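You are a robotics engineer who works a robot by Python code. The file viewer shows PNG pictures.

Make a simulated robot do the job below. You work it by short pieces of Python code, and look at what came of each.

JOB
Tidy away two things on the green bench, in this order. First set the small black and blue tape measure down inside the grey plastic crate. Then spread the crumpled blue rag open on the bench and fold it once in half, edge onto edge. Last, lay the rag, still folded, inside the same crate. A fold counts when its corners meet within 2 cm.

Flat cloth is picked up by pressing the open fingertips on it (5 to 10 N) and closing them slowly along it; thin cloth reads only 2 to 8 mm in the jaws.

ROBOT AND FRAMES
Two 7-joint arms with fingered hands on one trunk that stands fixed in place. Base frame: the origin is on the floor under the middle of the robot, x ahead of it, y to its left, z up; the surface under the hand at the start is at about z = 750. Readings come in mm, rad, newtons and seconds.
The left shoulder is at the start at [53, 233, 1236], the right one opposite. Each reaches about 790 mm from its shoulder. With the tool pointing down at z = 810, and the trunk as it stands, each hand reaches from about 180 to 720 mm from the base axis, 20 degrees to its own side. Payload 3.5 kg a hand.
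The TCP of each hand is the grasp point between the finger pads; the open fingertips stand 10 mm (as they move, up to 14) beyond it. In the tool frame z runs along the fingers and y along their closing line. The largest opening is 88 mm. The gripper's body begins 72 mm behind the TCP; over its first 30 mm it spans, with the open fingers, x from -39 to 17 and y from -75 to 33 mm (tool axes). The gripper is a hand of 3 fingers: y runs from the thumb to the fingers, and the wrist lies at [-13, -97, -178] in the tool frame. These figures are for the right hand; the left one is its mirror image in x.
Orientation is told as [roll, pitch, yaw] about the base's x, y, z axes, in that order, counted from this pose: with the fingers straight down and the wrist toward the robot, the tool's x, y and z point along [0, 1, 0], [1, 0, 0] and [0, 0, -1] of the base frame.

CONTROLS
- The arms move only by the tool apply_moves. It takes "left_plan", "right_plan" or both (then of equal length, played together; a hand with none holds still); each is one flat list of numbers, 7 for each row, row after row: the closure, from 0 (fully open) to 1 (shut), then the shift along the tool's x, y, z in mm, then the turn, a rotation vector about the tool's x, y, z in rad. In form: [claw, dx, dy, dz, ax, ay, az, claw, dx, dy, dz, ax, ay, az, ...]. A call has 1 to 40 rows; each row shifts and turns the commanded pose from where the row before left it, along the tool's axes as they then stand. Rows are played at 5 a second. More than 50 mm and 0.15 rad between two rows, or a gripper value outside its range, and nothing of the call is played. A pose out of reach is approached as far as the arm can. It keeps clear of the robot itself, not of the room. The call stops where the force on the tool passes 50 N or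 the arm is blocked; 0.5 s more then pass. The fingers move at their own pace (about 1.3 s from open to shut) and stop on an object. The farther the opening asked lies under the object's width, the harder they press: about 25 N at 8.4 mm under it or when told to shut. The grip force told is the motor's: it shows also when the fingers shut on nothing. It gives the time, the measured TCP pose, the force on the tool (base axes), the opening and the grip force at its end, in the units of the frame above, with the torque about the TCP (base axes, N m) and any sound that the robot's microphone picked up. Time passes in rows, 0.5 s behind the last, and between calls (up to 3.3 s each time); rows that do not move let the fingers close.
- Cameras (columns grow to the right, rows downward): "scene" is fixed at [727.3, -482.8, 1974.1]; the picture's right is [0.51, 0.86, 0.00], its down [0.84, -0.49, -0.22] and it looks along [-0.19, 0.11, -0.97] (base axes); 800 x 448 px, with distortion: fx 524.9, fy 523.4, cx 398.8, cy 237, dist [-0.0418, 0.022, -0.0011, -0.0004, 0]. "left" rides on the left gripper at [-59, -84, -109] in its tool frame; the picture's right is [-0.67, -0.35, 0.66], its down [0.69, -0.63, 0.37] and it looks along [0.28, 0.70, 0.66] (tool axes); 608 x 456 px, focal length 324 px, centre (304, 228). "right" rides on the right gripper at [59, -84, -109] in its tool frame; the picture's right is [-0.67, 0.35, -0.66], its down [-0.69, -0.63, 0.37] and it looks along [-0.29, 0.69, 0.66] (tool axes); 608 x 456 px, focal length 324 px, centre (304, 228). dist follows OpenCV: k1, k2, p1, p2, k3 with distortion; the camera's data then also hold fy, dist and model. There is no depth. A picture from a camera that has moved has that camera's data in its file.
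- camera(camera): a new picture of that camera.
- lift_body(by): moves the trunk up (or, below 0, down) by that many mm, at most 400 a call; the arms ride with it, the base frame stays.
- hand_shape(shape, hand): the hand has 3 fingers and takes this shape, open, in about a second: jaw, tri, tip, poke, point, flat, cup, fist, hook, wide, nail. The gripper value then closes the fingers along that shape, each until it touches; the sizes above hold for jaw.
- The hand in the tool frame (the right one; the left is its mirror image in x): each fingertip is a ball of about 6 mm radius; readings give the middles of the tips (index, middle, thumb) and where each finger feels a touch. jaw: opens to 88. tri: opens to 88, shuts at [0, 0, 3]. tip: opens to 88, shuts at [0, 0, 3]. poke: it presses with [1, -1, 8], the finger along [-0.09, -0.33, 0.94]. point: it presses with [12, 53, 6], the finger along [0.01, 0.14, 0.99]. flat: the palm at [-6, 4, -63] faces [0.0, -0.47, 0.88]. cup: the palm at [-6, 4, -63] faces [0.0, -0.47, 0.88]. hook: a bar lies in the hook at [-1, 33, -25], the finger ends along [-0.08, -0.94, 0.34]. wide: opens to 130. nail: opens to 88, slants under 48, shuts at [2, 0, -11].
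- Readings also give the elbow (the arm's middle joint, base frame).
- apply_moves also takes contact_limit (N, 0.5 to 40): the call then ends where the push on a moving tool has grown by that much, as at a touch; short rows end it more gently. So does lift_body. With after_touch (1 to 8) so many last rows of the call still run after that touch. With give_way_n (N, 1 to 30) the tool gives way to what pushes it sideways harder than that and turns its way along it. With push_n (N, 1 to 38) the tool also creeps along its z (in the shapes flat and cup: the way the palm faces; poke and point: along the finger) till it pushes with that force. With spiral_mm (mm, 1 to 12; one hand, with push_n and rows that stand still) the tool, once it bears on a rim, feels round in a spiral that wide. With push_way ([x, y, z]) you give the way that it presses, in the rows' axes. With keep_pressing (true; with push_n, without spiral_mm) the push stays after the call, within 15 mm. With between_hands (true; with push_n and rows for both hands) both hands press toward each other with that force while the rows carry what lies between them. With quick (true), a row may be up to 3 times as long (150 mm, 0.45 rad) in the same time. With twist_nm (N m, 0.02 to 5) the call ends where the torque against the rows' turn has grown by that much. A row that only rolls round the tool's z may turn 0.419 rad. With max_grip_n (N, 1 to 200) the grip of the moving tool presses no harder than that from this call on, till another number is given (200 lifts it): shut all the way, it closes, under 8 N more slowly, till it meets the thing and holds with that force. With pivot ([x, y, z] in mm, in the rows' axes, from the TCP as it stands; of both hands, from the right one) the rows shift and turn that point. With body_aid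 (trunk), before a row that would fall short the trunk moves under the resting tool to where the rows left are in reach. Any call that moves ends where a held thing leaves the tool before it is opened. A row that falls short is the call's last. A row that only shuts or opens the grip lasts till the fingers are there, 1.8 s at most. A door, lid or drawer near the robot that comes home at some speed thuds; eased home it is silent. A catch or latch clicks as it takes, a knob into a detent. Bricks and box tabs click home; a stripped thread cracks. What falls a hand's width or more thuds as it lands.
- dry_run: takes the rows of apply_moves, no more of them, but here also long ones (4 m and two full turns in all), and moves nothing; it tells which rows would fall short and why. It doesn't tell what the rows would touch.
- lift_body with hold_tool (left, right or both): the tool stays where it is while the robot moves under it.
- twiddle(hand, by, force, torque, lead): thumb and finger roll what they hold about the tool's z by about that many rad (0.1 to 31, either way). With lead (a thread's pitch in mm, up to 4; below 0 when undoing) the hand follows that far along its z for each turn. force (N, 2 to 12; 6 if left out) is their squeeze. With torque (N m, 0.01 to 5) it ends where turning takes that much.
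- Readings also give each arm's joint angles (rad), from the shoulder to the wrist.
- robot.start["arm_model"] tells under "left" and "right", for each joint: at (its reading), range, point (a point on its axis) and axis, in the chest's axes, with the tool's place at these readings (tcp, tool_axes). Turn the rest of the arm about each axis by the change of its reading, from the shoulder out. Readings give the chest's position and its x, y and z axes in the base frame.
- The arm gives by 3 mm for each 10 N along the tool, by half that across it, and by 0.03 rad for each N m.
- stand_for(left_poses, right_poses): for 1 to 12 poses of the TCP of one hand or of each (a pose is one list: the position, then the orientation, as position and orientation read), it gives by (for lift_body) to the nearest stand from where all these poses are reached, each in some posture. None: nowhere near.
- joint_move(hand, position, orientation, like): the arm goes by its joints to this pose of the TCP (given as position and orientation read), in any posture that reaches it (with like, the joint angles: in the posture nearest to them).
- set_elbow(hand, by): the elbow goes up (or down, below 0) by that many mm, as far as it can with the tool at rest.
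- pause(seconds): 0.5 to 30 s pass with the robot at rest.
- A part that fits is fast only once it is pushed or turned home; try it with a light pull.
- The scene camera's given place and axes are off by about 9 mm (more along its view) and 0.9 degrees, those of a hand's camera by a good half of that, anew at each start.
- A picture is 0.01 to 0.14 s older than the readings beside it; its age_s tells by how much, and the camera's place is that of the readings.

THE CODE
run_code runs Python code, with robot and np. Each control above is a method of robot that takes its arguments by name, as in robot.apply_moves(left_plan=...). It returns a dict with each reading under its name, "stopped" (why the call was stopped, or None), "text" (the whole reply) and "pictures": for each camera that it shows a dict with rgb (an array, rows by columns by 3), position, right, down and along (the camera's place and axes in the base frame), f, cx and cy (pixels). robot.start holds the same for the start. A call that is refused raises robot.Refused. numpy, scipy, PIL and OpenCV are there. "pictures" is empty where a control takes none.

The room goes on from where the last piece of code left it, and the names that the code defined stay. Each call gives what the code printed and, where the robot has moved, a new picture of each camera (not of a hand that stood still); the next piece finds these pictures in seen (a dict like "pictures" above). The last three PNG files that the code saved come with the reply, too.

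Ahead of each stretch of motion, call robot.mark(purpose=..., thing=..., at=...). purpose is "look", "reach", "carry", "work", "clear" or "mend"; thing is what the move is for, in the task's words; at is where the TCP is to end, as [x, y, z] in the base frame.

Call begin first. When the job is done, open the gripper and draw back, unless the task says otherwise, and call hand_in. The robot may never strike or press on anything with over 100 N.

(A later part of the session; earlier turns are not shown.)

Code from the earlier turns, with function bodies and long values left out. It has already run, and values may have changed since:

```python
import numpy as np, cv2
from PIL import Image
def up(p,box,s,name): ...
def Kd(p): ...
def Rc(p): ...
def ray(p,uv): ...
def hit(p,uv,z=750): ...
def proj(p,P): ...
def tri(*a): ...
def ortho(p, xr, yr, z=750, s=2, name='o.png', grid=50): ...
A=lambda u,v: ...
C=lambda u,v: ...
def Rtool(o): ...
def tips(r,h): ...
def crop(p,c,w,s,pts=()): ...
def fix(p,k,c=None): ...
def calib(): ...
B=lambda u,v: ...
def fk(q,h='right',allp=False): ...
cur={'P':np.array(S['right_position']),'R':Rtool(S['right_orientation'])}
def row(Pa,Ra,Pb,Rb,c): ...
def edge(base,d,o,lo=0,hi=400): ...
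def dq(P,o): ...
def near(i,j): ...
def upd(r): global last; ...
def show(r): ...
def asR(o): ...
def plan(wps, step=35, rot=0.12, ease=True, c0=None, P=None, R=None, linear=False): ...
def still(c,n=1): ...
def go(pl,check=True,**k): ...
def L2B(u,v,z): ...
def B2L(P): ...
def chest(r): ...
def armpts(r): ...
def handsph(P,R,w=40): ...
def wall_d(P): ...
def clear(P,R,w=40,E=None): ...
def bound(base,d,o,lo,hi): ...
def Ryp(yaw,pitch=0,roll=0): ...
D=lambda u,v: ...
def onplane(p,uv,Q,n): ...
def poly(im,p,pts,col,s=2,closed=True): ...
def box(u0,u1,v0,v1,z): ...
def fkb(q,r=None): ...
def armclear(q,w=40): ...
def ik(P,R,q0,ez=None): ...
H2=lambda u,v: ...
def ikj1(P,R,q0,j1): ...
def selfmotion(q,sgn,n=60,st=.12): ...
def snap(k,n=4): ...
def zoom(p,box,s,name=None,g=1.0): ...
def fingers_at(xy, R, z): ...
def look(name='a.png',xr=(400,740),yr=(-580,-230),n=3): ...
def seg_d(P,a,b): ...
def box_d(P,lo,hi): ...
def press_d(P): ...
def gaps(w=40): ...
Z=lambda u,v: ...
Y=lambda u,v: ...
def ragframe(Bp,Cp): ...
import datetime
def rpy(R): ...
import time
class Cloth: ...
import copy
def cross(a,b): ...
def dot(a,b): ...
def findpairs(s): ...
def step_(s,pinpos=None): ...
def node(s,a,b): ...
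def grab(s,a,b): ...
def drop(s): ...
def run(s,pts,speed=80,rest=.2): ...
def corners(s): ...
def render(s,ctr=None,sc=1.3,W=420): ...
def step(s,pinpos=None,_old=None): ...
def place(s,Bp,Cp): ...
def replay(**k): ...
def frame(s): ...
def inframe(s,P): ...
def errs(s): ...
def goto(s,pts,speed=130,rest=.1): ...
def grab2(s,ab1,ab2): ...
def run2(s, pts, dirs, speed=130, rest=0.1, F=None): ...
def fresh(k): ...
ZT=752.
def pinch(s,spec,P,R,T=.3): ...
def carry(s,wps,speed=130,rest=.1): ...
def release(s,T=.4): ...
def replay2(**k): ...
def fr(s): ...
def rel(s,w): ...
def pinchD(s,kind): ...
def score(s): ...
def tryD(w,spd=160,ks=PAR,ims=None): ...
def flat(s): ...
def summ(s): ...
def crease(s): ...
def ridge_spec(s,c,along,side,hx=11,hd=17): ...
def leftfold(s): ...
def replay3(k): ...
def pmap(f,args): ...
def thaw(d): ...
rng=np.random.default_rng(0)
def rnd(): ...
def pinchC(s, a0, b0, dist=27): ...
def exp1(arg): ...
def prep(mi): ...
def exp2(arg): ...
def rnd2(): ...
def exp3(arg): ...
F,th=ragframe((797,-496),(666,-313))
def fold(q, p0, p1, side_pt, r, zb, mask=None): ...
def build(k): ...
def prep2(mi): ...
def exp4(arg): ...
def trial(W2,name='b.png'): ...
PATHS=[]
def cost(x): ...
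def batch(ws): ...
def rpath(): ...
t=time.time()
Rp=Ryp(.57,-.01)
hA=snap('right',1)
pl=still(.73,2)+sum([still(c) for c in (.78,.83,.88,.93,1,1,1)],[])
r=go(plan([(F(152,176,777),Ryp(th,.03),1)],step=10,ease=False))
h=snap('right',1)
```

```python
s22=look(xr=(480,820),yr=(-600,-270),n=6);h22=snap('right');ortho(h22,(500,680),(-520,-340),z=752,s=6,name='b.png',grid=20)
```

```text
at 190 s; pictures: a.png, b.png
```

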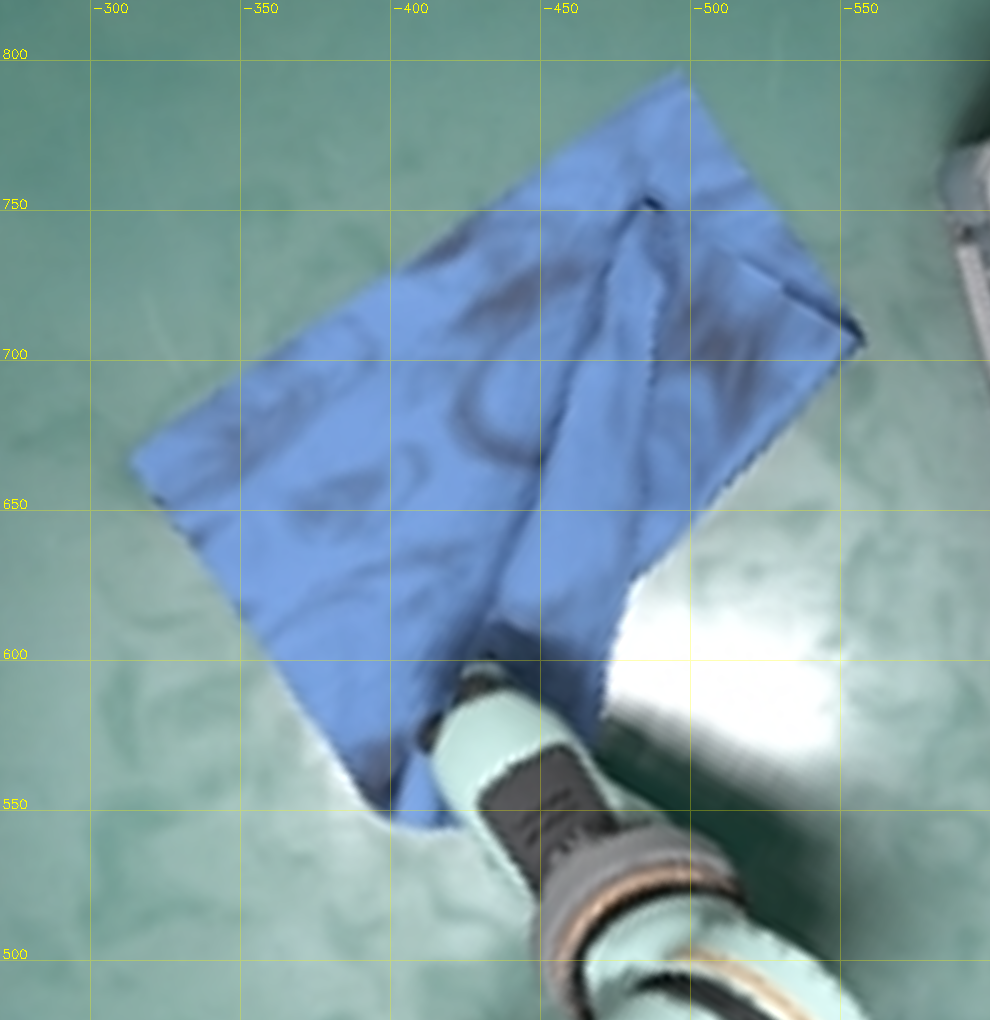

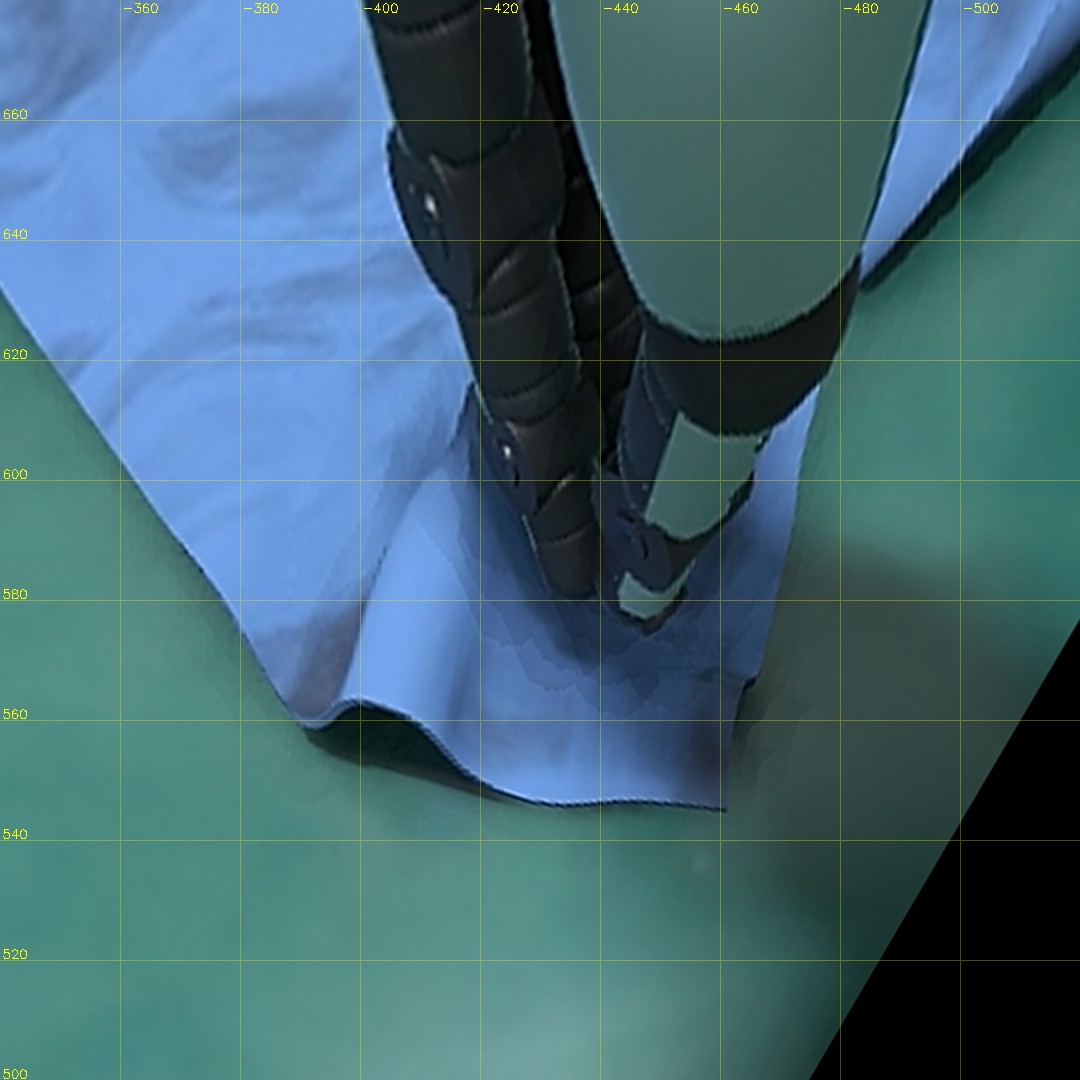

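```python
Rp=Ryp(.38,-.045)
robot.mark(purpose='mend',thing='blue rag',at=[572.5,-446.5,761])
r=go(plan([([571,-445,776],Ryp(.5,-.01),.7),([572.5,-446.5,772],Rp,.65)],step=4,rot=.09,c0=1)+still(.65))
r=go(plan([([572.5,-446.5,756],Rp,.65)],step=3,ease=False),contact_limit=3)
print(tips(r,'right'))
hA=snap('right',1)
pl=still(.65,2)+sum([still(c) for c in (.69,.73,.77,.81,.85,.89,.94,1,1,1)],[])
r=go(pl,push_n=7,max_grip_n=14)
print(r['right_fingertips'])
h=snap('right',1);Image.fromarray(np.hstack([zoom(x,(130,150,400,430),3,g=.7) for x in (hA,h)])).save('b.png')
s21=look(xr=(480,820),yr=(-600,-270))
```

```text
t 191.4 stopped None P [573.4, -446.0, 771.7] o [-0.004, -0.045, 0.384] F [-0.3, -0.8, -0.3] w 29.0 g 0.0 elbow [194.9, -511.0, 1012.5]
   right joints allow a turn about the tool's z of: [2.443, -0.698]
t 193.1 stopped stopped in row 6 (right hand): the force on the tool changed by as much as was asked; the commanded pose now lies on the row's line, as far along as the tool got P [572.7, -446.5, 761.6] o [-0.003, -0.044, 0.375] F [0.5, 0.0, 0.8] w 29.8 g 0.1 elbow [198.2, -508.8, 1009.6]
   right joints allow a turn about the tool's z of: [2.443, -0.698]
   stopped in row 6 (right hand): the force on the tool changed by as much as was asked; the commanded pose now lies on the row's line, as far along as the tool got
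[[ 590.7 -434.4  759.8]
 [ 597.  -446.8  758.5]
 [ 552.5 -455.   758.4]]
t 196.8 stopped None P [573.1, -446.8, 760.3] o [-0.003, -0.048, 0.376] F [0.7, -0.9, 6.9] w 4.4 g 13.8 elbow [195.8, -511.2, 1010.1]
   right joints allow a turn about the tool's z of: [2.443, -0.698]
[[6.1, 5.6, 1.4], [-8.9, 5.1, 2.3], [1.5, -4.5, 1.0]]
at 197 s; pictures: scene, right, b.png, a.png
```

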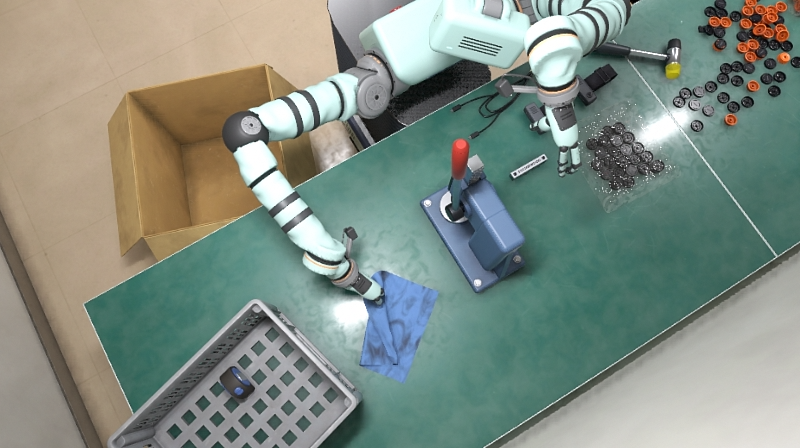

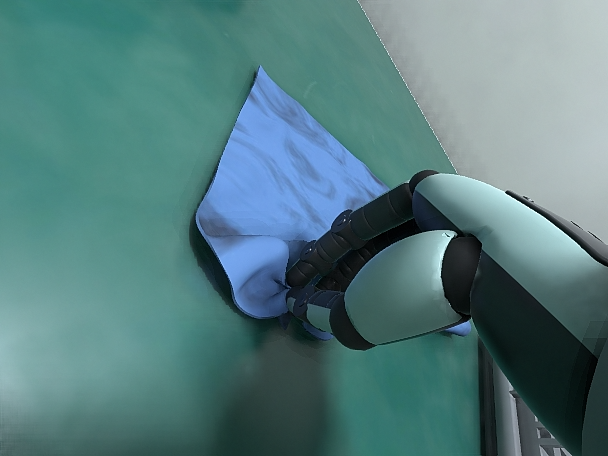

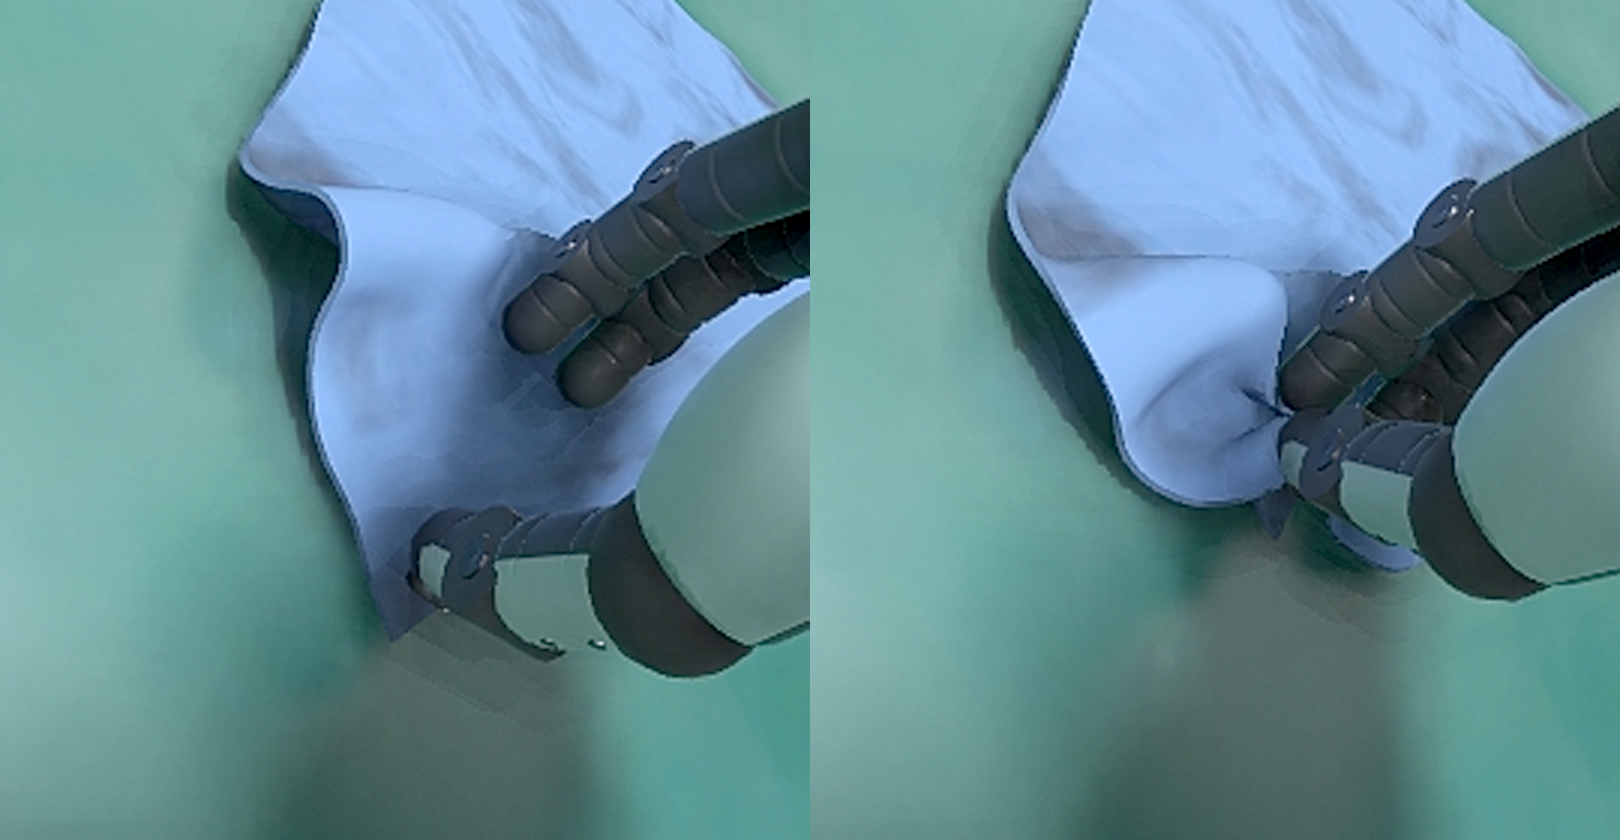

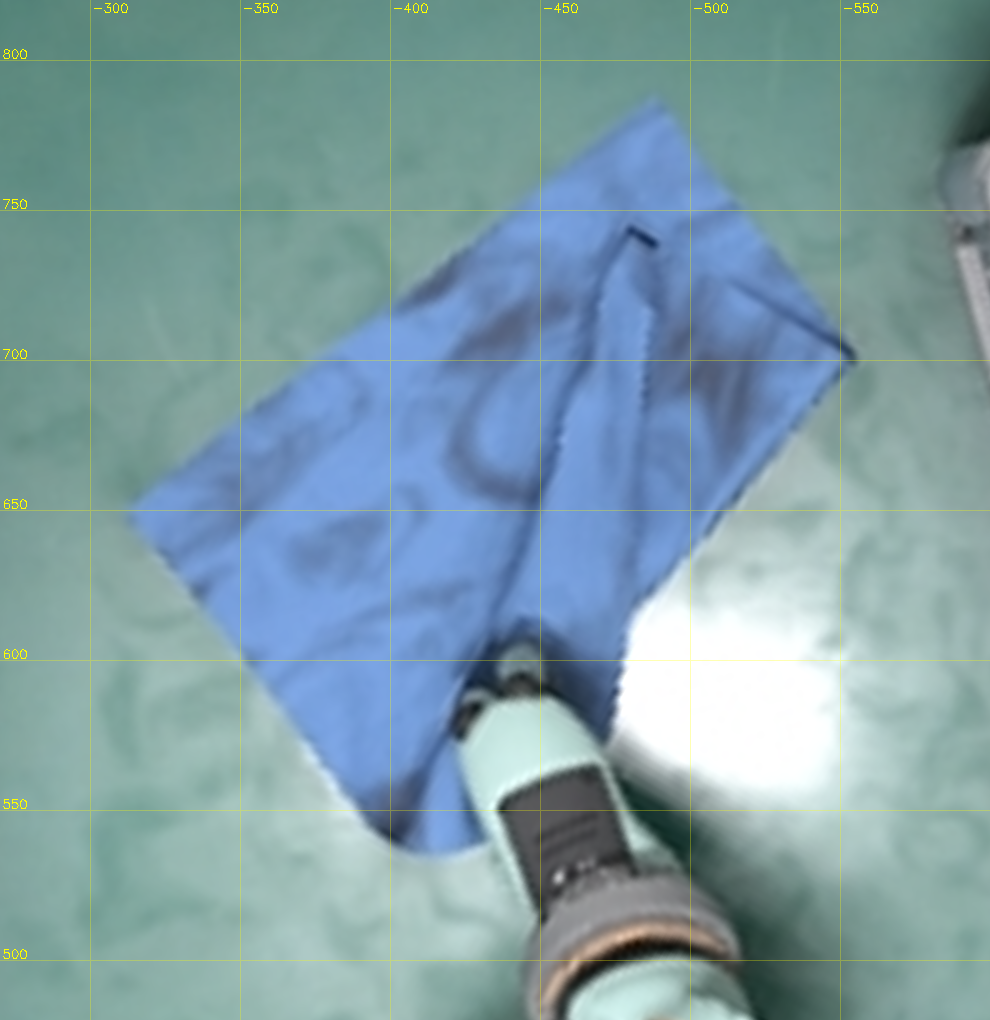

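```python
F,th=ragframe((787,-488),(649,-313))
robot.mark(purpose='work',thing='blue rag',at=list(F(26,198,778)))
r=go(plan([(F(136,160,786),Ryp(th-.2,.02),1)],step=10,ease=False))
print(r['right_fingertips'])
h=snap('right',1);zoom(h,(130,130,430,430),3,'b.png',g=.7)
s23=look(xr=(480,820),yr=(-600,-270))
```

```text
t 197.9 stopped None P [578.9, -446.7, 780.9] o [0.002, 0.02, 0.467] F [-0.5, 1.1, -0.3] w 4.0 g 14.1 elbow [212.5, -516.0, 995.0]
   right joints allow a turn about the tool's z of: [1.92, -0.873]
[[6.0, 2.7, 1.3], [-8.8, 4.8, 1.4], [0.5, 2.4, -1.1]]
at 198 s; pictures: scene, right, b.png, a.png
```

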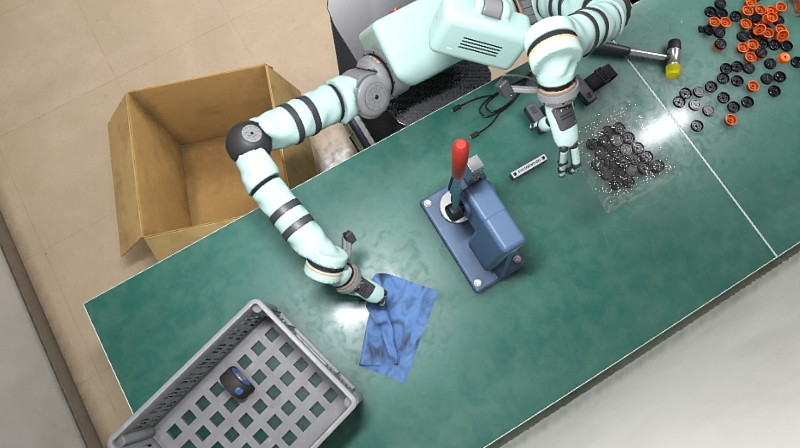

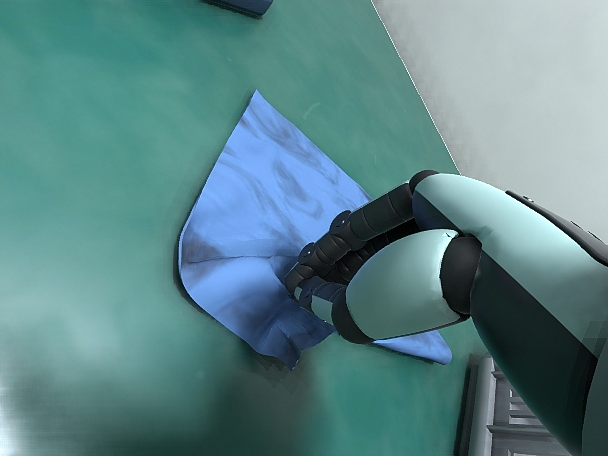

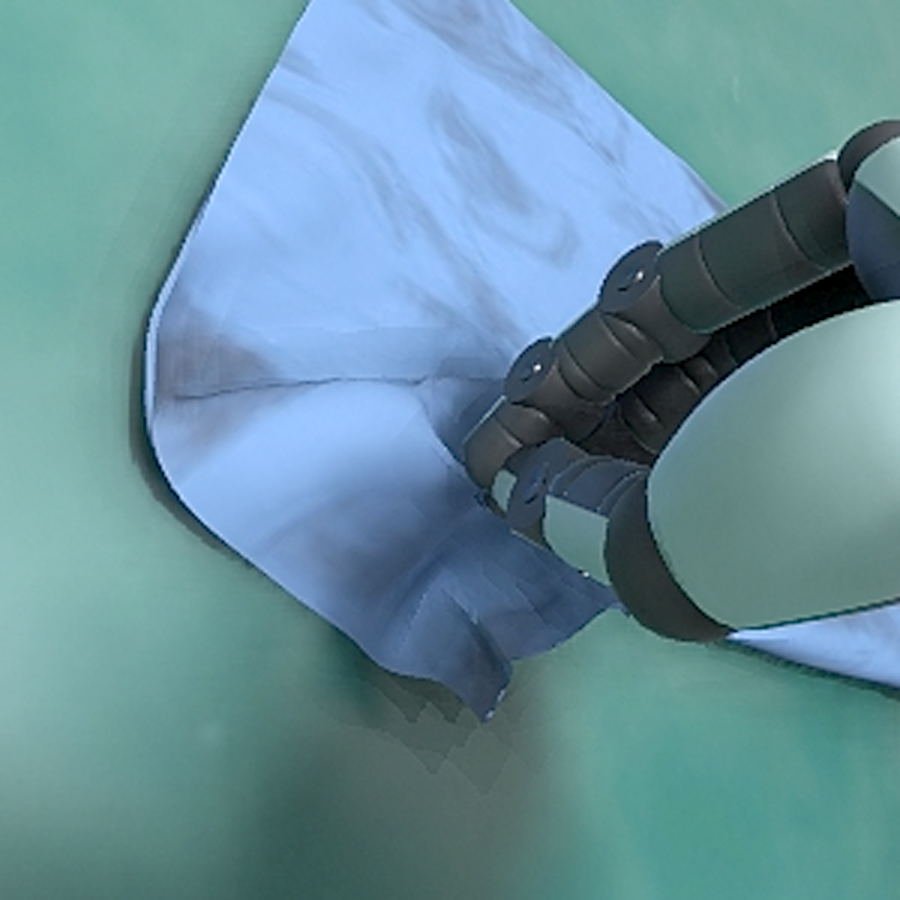

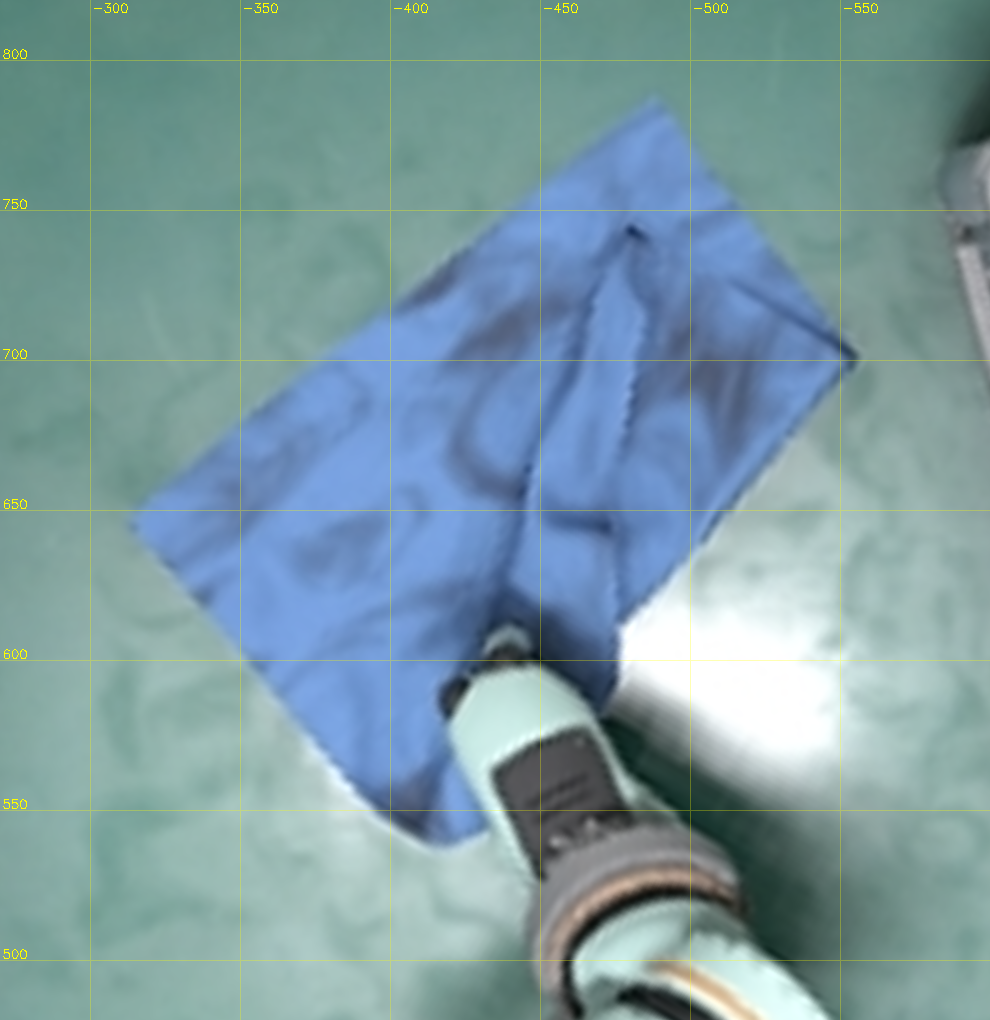

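```python
h=snap('right',6)
for z in (752,758,765): 
    X=hit(h,(130+488/3,130+720/3),z);print(X,np.linalg.norm(X-cur['P']),cur['R'].T@(X-cur['P']))
zoom(h,(220,230,360,390),7,'b.png',g=.6)
ortho(h,(500,680),(-520,-340),z=752,s=6,name='a.png',grid=20)
```

```text
[ 579.6 -482.3  752. ] 45.886789808190414 [-32.2 -14.9  29.1]
[ 575.3 -480.1  758. ] 40.63201034933477 [-28.2 -17.7  23.2]
[ 570.4 -477.4  765. ] 35.637524229812385 [-23.6 -21.1  16.3]
at 198 s; pictures: b.png, a.png
```

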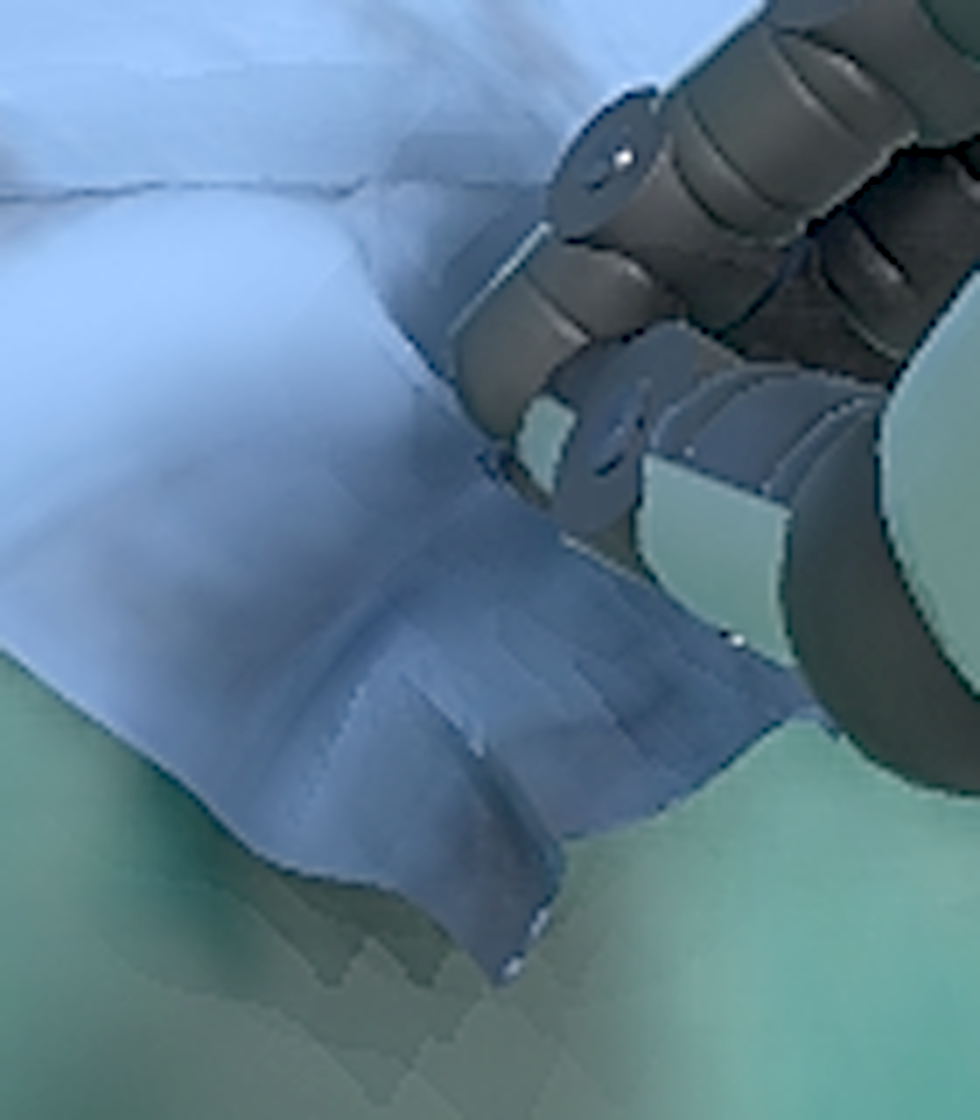

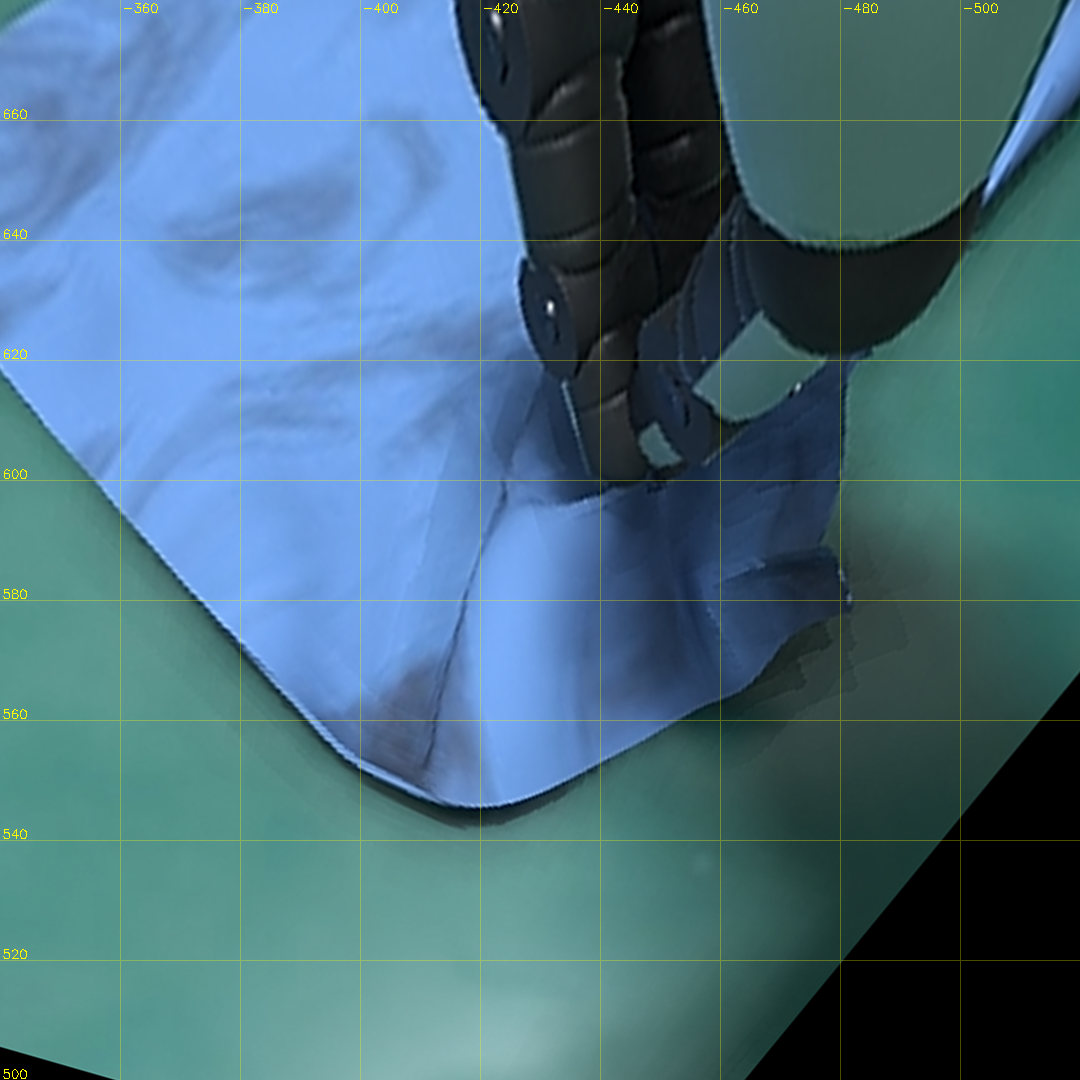

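```python
def build2(k):
    s=Cloth(dt=.001,**k);q=np.c_[s.uv,np.zeros(len(s.uv))]
    q,m=fold(q,(108,0),(142,224),(224,100),4,0)
    q,_=fold(q,(31,32),(142,210),(0,224),4.5,8,m)
    s.x=np.array([F(*p) for p in q])
    for i in range(300): step(s);s.v*=.985
    i=node(s,196,196);s.pin=([i],);s.loc=np.array([[0,0,2.]]);s.fac();s.R=Ryp(.467,0);s.P=s.x[i]+[0,0,ZT+2]
    carry(s,[(cur['P'],s.R)],100,.1)
    return (s.uv[i].round().tolist(),summ(s),crease(s),render(s,(680,-430),1.1,320),s)
KS=[dict(N=17,Lg=12,mu=.3,mc=.7,shear=.03),dict(N=17,Lg=14,mu=.3,mc=.9,shear=.06),dict(N=25,Lg=14,mu=.27,mc=.6,shear=.02),dict(N=18,Lg=11,mu=.33,mc=.9,shear=.05)]
o=pmap(build2,KS);MD=[thaw(x[4]) for x in o]
for x in o: print(x[:3])
Image.fromarray(np.hstack([x[3] for x in o])).save('a.png')
def exp4(arg):
    mi,w,spd=arg;s=copy.deepcopy(MD[mi]);carry(s,rel(s,[x+(0,0) for x in w]),spd,.1);release(s,.35)
    return (summ(s),crease(s),render(s,None,.85,260))
trial([([(115,145,805),(88,135,825),(40,160,815),(30,194,776)],220),
       ([(110,135,800),(75,115,815),(25,140,805),(28,194,776)],220),
       ([(112,150,808),(85,150,828),(35,170,812),(24,198,776)],380),
       ([(112,160,795),(70,160,800),(15,180,790),(28,196,776)],220)])
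```

```text
([196.0, 196.0], ([53, 9], [164, -75], 48), [110, 112, 122])
([196.0, 196.0], ([49, 8], [165, -71], 47), [110, 112, 122])
([196.0, 196.0], ([45, 8], [165, -73], 49), [109, 117, 121])
([198.0, 198.0], ([47, 9], [158, -79], 49), [105, 116, 118])
58.42543625831604
0 [([85, 7], [42, -69], 23), ([57, 11], [0, -7], 14), ([20, 3], [15, 3], 12), ([54, 13], [19, 2], 15)]
1 [([86, 6], [32, -66], 20), ([58, 12], [7, -28], 15), ([12, 4], [4, 2], 9), ([2, 24], [45, -20], 16)]
2 [([2, 2], [0, 1], 2), ([2, 20], [22, 0], 9), ([4, 7], [3, 6], 6), ([18, 18], [7, -17], 10)]
3 [([72, 7], [26, -72], 19), ([55, 10], [7, 0], 12), ([11, 2], [0, 1], 6), ([81, 8], [27, -62], 21)]
at 198 s; pictures: a.png, b.png
```

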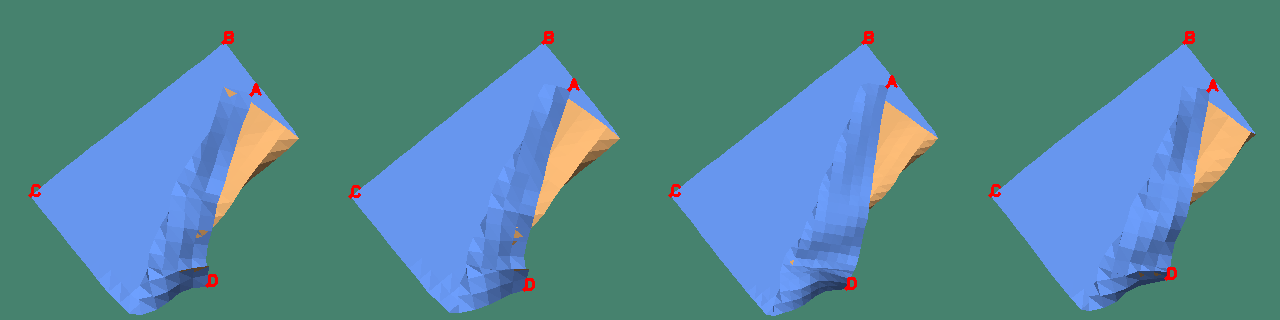

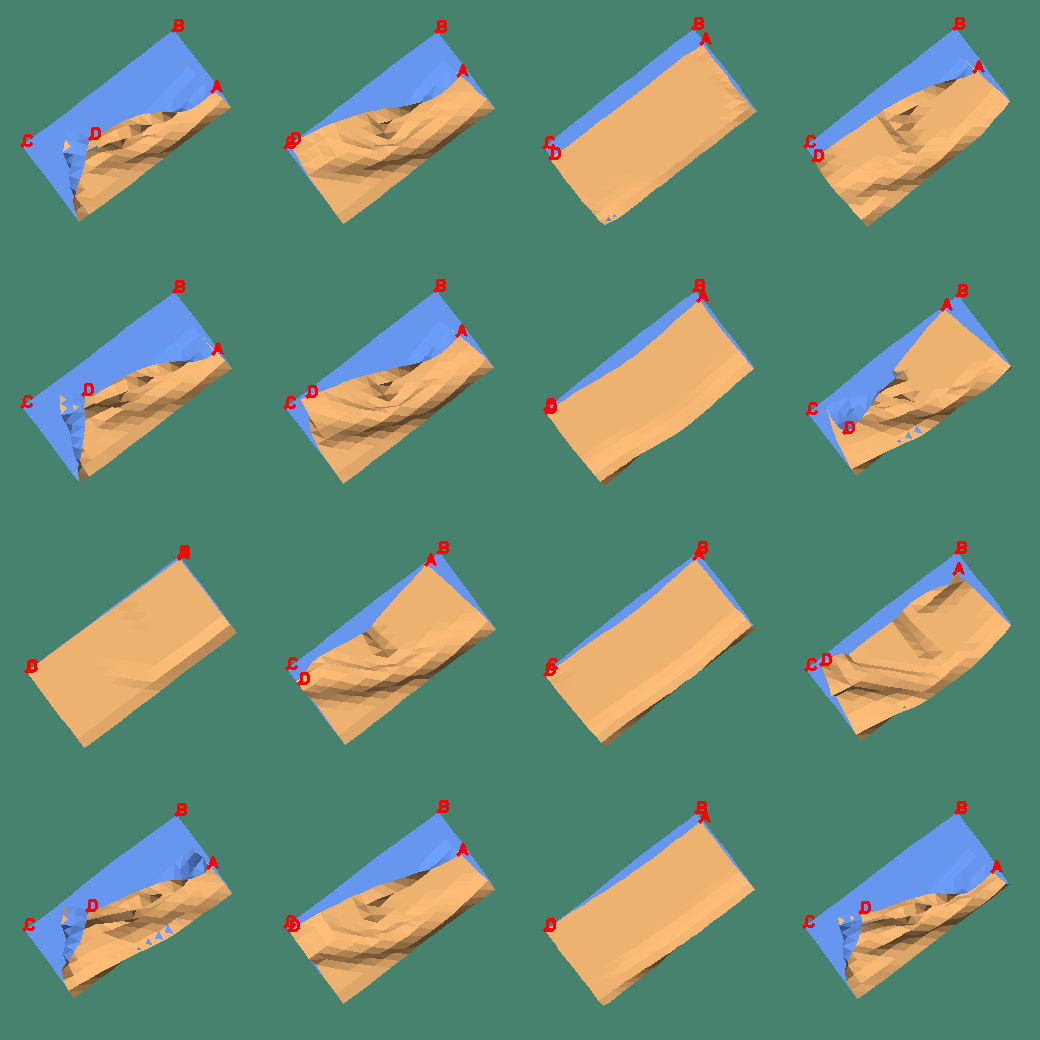

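```python
import inspect
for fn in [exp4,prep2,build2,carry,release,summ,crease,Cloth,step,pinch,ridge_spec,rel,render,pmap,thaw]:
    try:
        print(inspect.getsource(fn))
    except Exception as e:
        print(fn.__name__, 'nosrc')
s24=look('a.png',(500,840),(-600,-260))
h24=snap('right',3); Image.fromarray(h24['rgb'].astype('uint8')).resize((1216,912),Image.BICUBIC).save('b.png')
Image.fromarray(s24['rgb'].astype('uint8')).resize((1600,896),Image.BICUBIC).save('c.png')
print(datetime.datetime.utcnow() if hasattr(datetime,'datetime') else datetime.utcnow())
```

```text
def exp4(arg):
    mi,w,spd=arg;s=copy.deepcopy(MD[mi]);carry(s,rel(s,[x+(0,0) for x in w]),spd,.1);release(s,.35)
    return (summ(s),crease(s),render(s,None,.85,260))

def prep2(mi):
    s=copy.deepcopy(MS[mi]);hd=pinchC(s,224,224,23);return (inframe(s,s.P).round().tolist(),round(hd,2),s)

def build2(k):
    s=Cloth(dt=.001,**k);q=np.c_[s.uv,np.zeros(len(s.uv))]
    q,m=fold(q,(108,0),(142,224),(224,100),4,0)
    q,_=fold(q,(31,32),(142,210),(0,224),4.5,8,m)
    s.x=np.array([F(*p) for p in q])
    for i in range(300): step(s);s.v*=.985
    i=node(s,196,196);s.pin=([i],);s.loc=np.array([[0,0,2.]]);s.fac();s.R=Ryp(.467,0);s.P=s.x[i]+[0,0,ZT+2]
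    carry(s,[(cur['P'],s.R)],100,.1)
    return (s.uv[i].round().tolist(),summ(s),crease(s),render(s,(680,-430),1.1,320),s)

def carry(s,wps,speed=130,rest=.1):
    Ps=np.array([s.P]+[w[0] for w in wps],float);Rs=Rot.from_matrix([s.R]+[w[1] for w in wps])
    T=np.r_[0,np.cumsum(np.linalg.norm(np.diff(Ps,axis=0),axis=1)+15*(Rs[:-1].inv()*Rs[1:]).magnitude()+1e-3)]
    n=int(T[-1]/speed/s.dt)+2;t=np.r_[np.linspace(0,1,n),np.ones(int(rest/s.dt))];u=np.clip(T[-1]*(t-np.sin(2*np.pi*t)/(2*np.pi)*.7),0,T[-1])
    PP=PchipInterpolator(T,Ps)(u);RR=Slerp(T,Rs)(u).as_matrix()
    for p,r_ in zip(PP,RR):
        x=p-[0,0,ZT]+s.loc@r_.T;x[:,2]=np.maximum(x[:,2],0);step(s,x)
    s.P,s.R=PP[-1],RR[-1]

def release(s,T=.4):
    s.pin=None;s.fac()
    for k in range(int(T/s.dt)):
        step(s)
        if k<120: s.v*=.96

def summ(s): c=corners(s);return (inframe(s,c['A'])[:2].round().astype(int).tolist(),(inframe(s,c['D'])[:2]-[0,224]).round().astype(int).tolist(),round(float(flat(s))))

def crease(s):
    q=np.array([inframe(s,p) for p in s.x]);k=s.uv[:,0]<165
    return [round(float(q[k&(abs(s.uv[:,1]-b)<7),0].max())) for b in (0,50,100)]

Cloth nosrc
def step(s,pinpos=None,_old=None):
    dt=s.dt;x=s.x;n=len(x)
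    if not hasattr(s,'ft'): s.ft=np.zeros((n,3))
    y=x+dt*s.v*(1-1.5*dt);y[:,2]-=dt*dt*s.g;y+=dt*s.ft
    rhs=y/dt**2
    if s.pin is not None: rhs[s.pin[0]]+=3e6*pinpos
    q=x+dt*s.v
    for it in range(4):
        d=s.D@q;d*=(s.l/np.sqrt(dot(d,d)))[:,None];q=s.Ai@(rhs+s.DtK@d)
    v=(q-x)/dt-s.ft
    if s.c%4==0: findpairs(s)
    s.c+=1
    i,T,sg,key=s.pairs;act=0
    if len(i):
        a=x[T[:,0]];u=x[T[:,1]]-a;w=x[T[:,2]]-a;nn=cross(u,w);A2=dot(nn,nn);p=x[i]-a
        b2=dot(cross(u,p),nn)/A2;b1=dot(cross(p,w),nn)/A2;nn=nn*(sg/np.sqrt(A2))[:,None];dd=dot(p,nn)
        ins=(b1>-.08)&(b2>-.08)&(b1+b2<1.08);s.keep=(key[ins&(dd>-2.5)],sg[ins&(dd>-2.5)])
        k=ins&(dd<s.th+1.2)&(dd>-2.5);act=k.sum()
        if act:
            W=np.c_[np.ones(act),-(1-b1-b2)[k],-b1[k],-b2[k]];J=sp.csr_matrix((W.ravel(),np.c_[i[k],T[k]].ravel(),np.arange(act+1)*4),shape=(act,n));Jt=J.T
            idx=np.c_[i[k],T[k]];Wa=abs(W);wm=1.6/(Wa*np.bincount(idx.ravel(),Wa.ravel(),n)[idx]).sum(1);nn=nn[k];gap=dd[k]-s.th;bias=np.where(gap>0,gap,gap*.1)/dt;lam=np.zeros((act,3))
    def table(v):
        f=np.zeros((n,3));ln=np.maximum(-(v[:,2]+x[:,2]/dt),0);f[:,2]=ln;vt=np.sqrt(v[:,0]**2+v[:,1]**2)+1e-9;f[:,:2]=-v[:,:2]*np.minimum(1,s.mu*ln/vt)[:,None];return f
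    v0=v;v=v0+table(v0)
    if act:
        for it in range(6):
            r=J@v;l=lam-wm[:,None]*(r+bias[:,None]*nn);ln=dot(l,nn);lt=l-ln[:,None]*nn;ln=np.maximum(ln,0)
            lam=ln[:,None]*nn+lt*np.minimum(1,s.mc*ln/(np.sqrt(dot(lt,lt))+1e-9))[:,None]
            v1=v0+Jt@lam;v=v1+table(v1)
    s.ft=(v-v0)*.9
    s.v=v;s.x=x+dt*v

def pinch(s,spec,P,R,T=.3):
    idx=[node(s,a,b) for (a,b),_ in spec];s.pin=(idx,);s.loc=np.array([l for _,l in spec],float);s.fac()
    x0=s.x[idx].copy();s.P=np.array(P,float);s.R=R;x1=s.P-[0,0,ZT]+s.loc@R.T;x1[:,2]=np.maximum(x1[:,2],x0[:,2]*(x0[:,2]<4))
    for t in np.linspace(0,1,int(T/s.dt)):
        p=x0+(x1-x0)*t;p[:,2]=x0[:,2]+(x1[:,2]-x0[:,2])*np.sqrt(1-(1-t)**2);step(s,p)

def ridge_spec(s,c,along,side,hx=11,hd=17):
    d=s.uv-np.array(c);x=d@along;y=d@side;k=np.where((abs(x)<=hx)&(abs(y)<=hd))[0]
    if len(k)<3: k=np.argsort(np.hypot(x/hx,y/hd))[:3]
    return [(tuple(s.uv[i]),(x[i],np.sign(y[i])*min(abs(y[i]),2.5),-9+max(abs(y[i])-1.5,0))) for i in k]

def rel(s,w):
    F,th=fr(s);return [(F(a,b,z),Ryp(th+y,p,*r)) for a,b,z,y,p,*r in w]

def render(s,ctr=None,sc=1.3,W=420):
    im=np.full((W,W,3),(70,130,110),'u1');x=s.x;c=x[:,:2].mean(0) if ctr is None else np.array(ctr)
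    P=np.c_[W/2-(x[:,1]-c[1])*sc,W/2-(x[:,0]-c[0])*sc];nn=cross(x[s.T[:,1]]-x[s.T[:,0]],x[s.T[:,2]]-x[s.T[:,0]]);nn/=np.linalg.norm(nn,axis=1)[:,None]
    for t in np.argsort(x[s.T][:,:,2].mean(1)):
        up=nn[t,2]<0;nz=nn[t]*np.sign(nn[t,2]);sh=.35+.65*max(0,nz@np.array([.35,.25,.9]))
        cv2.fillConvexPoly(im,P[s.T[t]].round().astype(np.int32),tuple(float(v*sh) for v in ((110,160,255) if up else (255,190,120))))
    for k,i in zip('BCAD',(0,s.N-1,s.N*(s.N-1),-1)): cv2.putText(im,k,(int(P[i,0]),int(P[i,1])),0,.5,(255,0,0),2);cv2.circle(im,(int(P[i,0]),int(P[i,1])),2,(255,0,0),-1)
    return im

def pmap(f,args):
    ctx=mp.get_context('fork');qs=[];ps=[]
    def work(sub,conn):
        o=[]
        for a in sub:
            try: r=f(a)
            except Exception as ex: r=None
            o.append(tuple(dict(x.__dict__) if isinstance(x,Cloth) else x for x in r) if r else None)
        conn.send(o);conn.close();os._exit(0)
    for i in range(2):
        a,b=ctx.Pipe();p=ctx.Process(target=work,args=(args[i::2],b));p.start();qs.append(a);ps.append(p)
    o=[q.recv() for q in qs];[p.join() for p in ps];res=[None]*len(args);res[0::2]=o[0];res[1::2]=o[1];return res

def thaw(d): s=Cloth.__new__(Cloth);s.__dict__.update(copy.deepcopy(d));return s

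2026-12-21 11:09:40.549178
at 198 s; pictures: a.png, b.png, c.png
```

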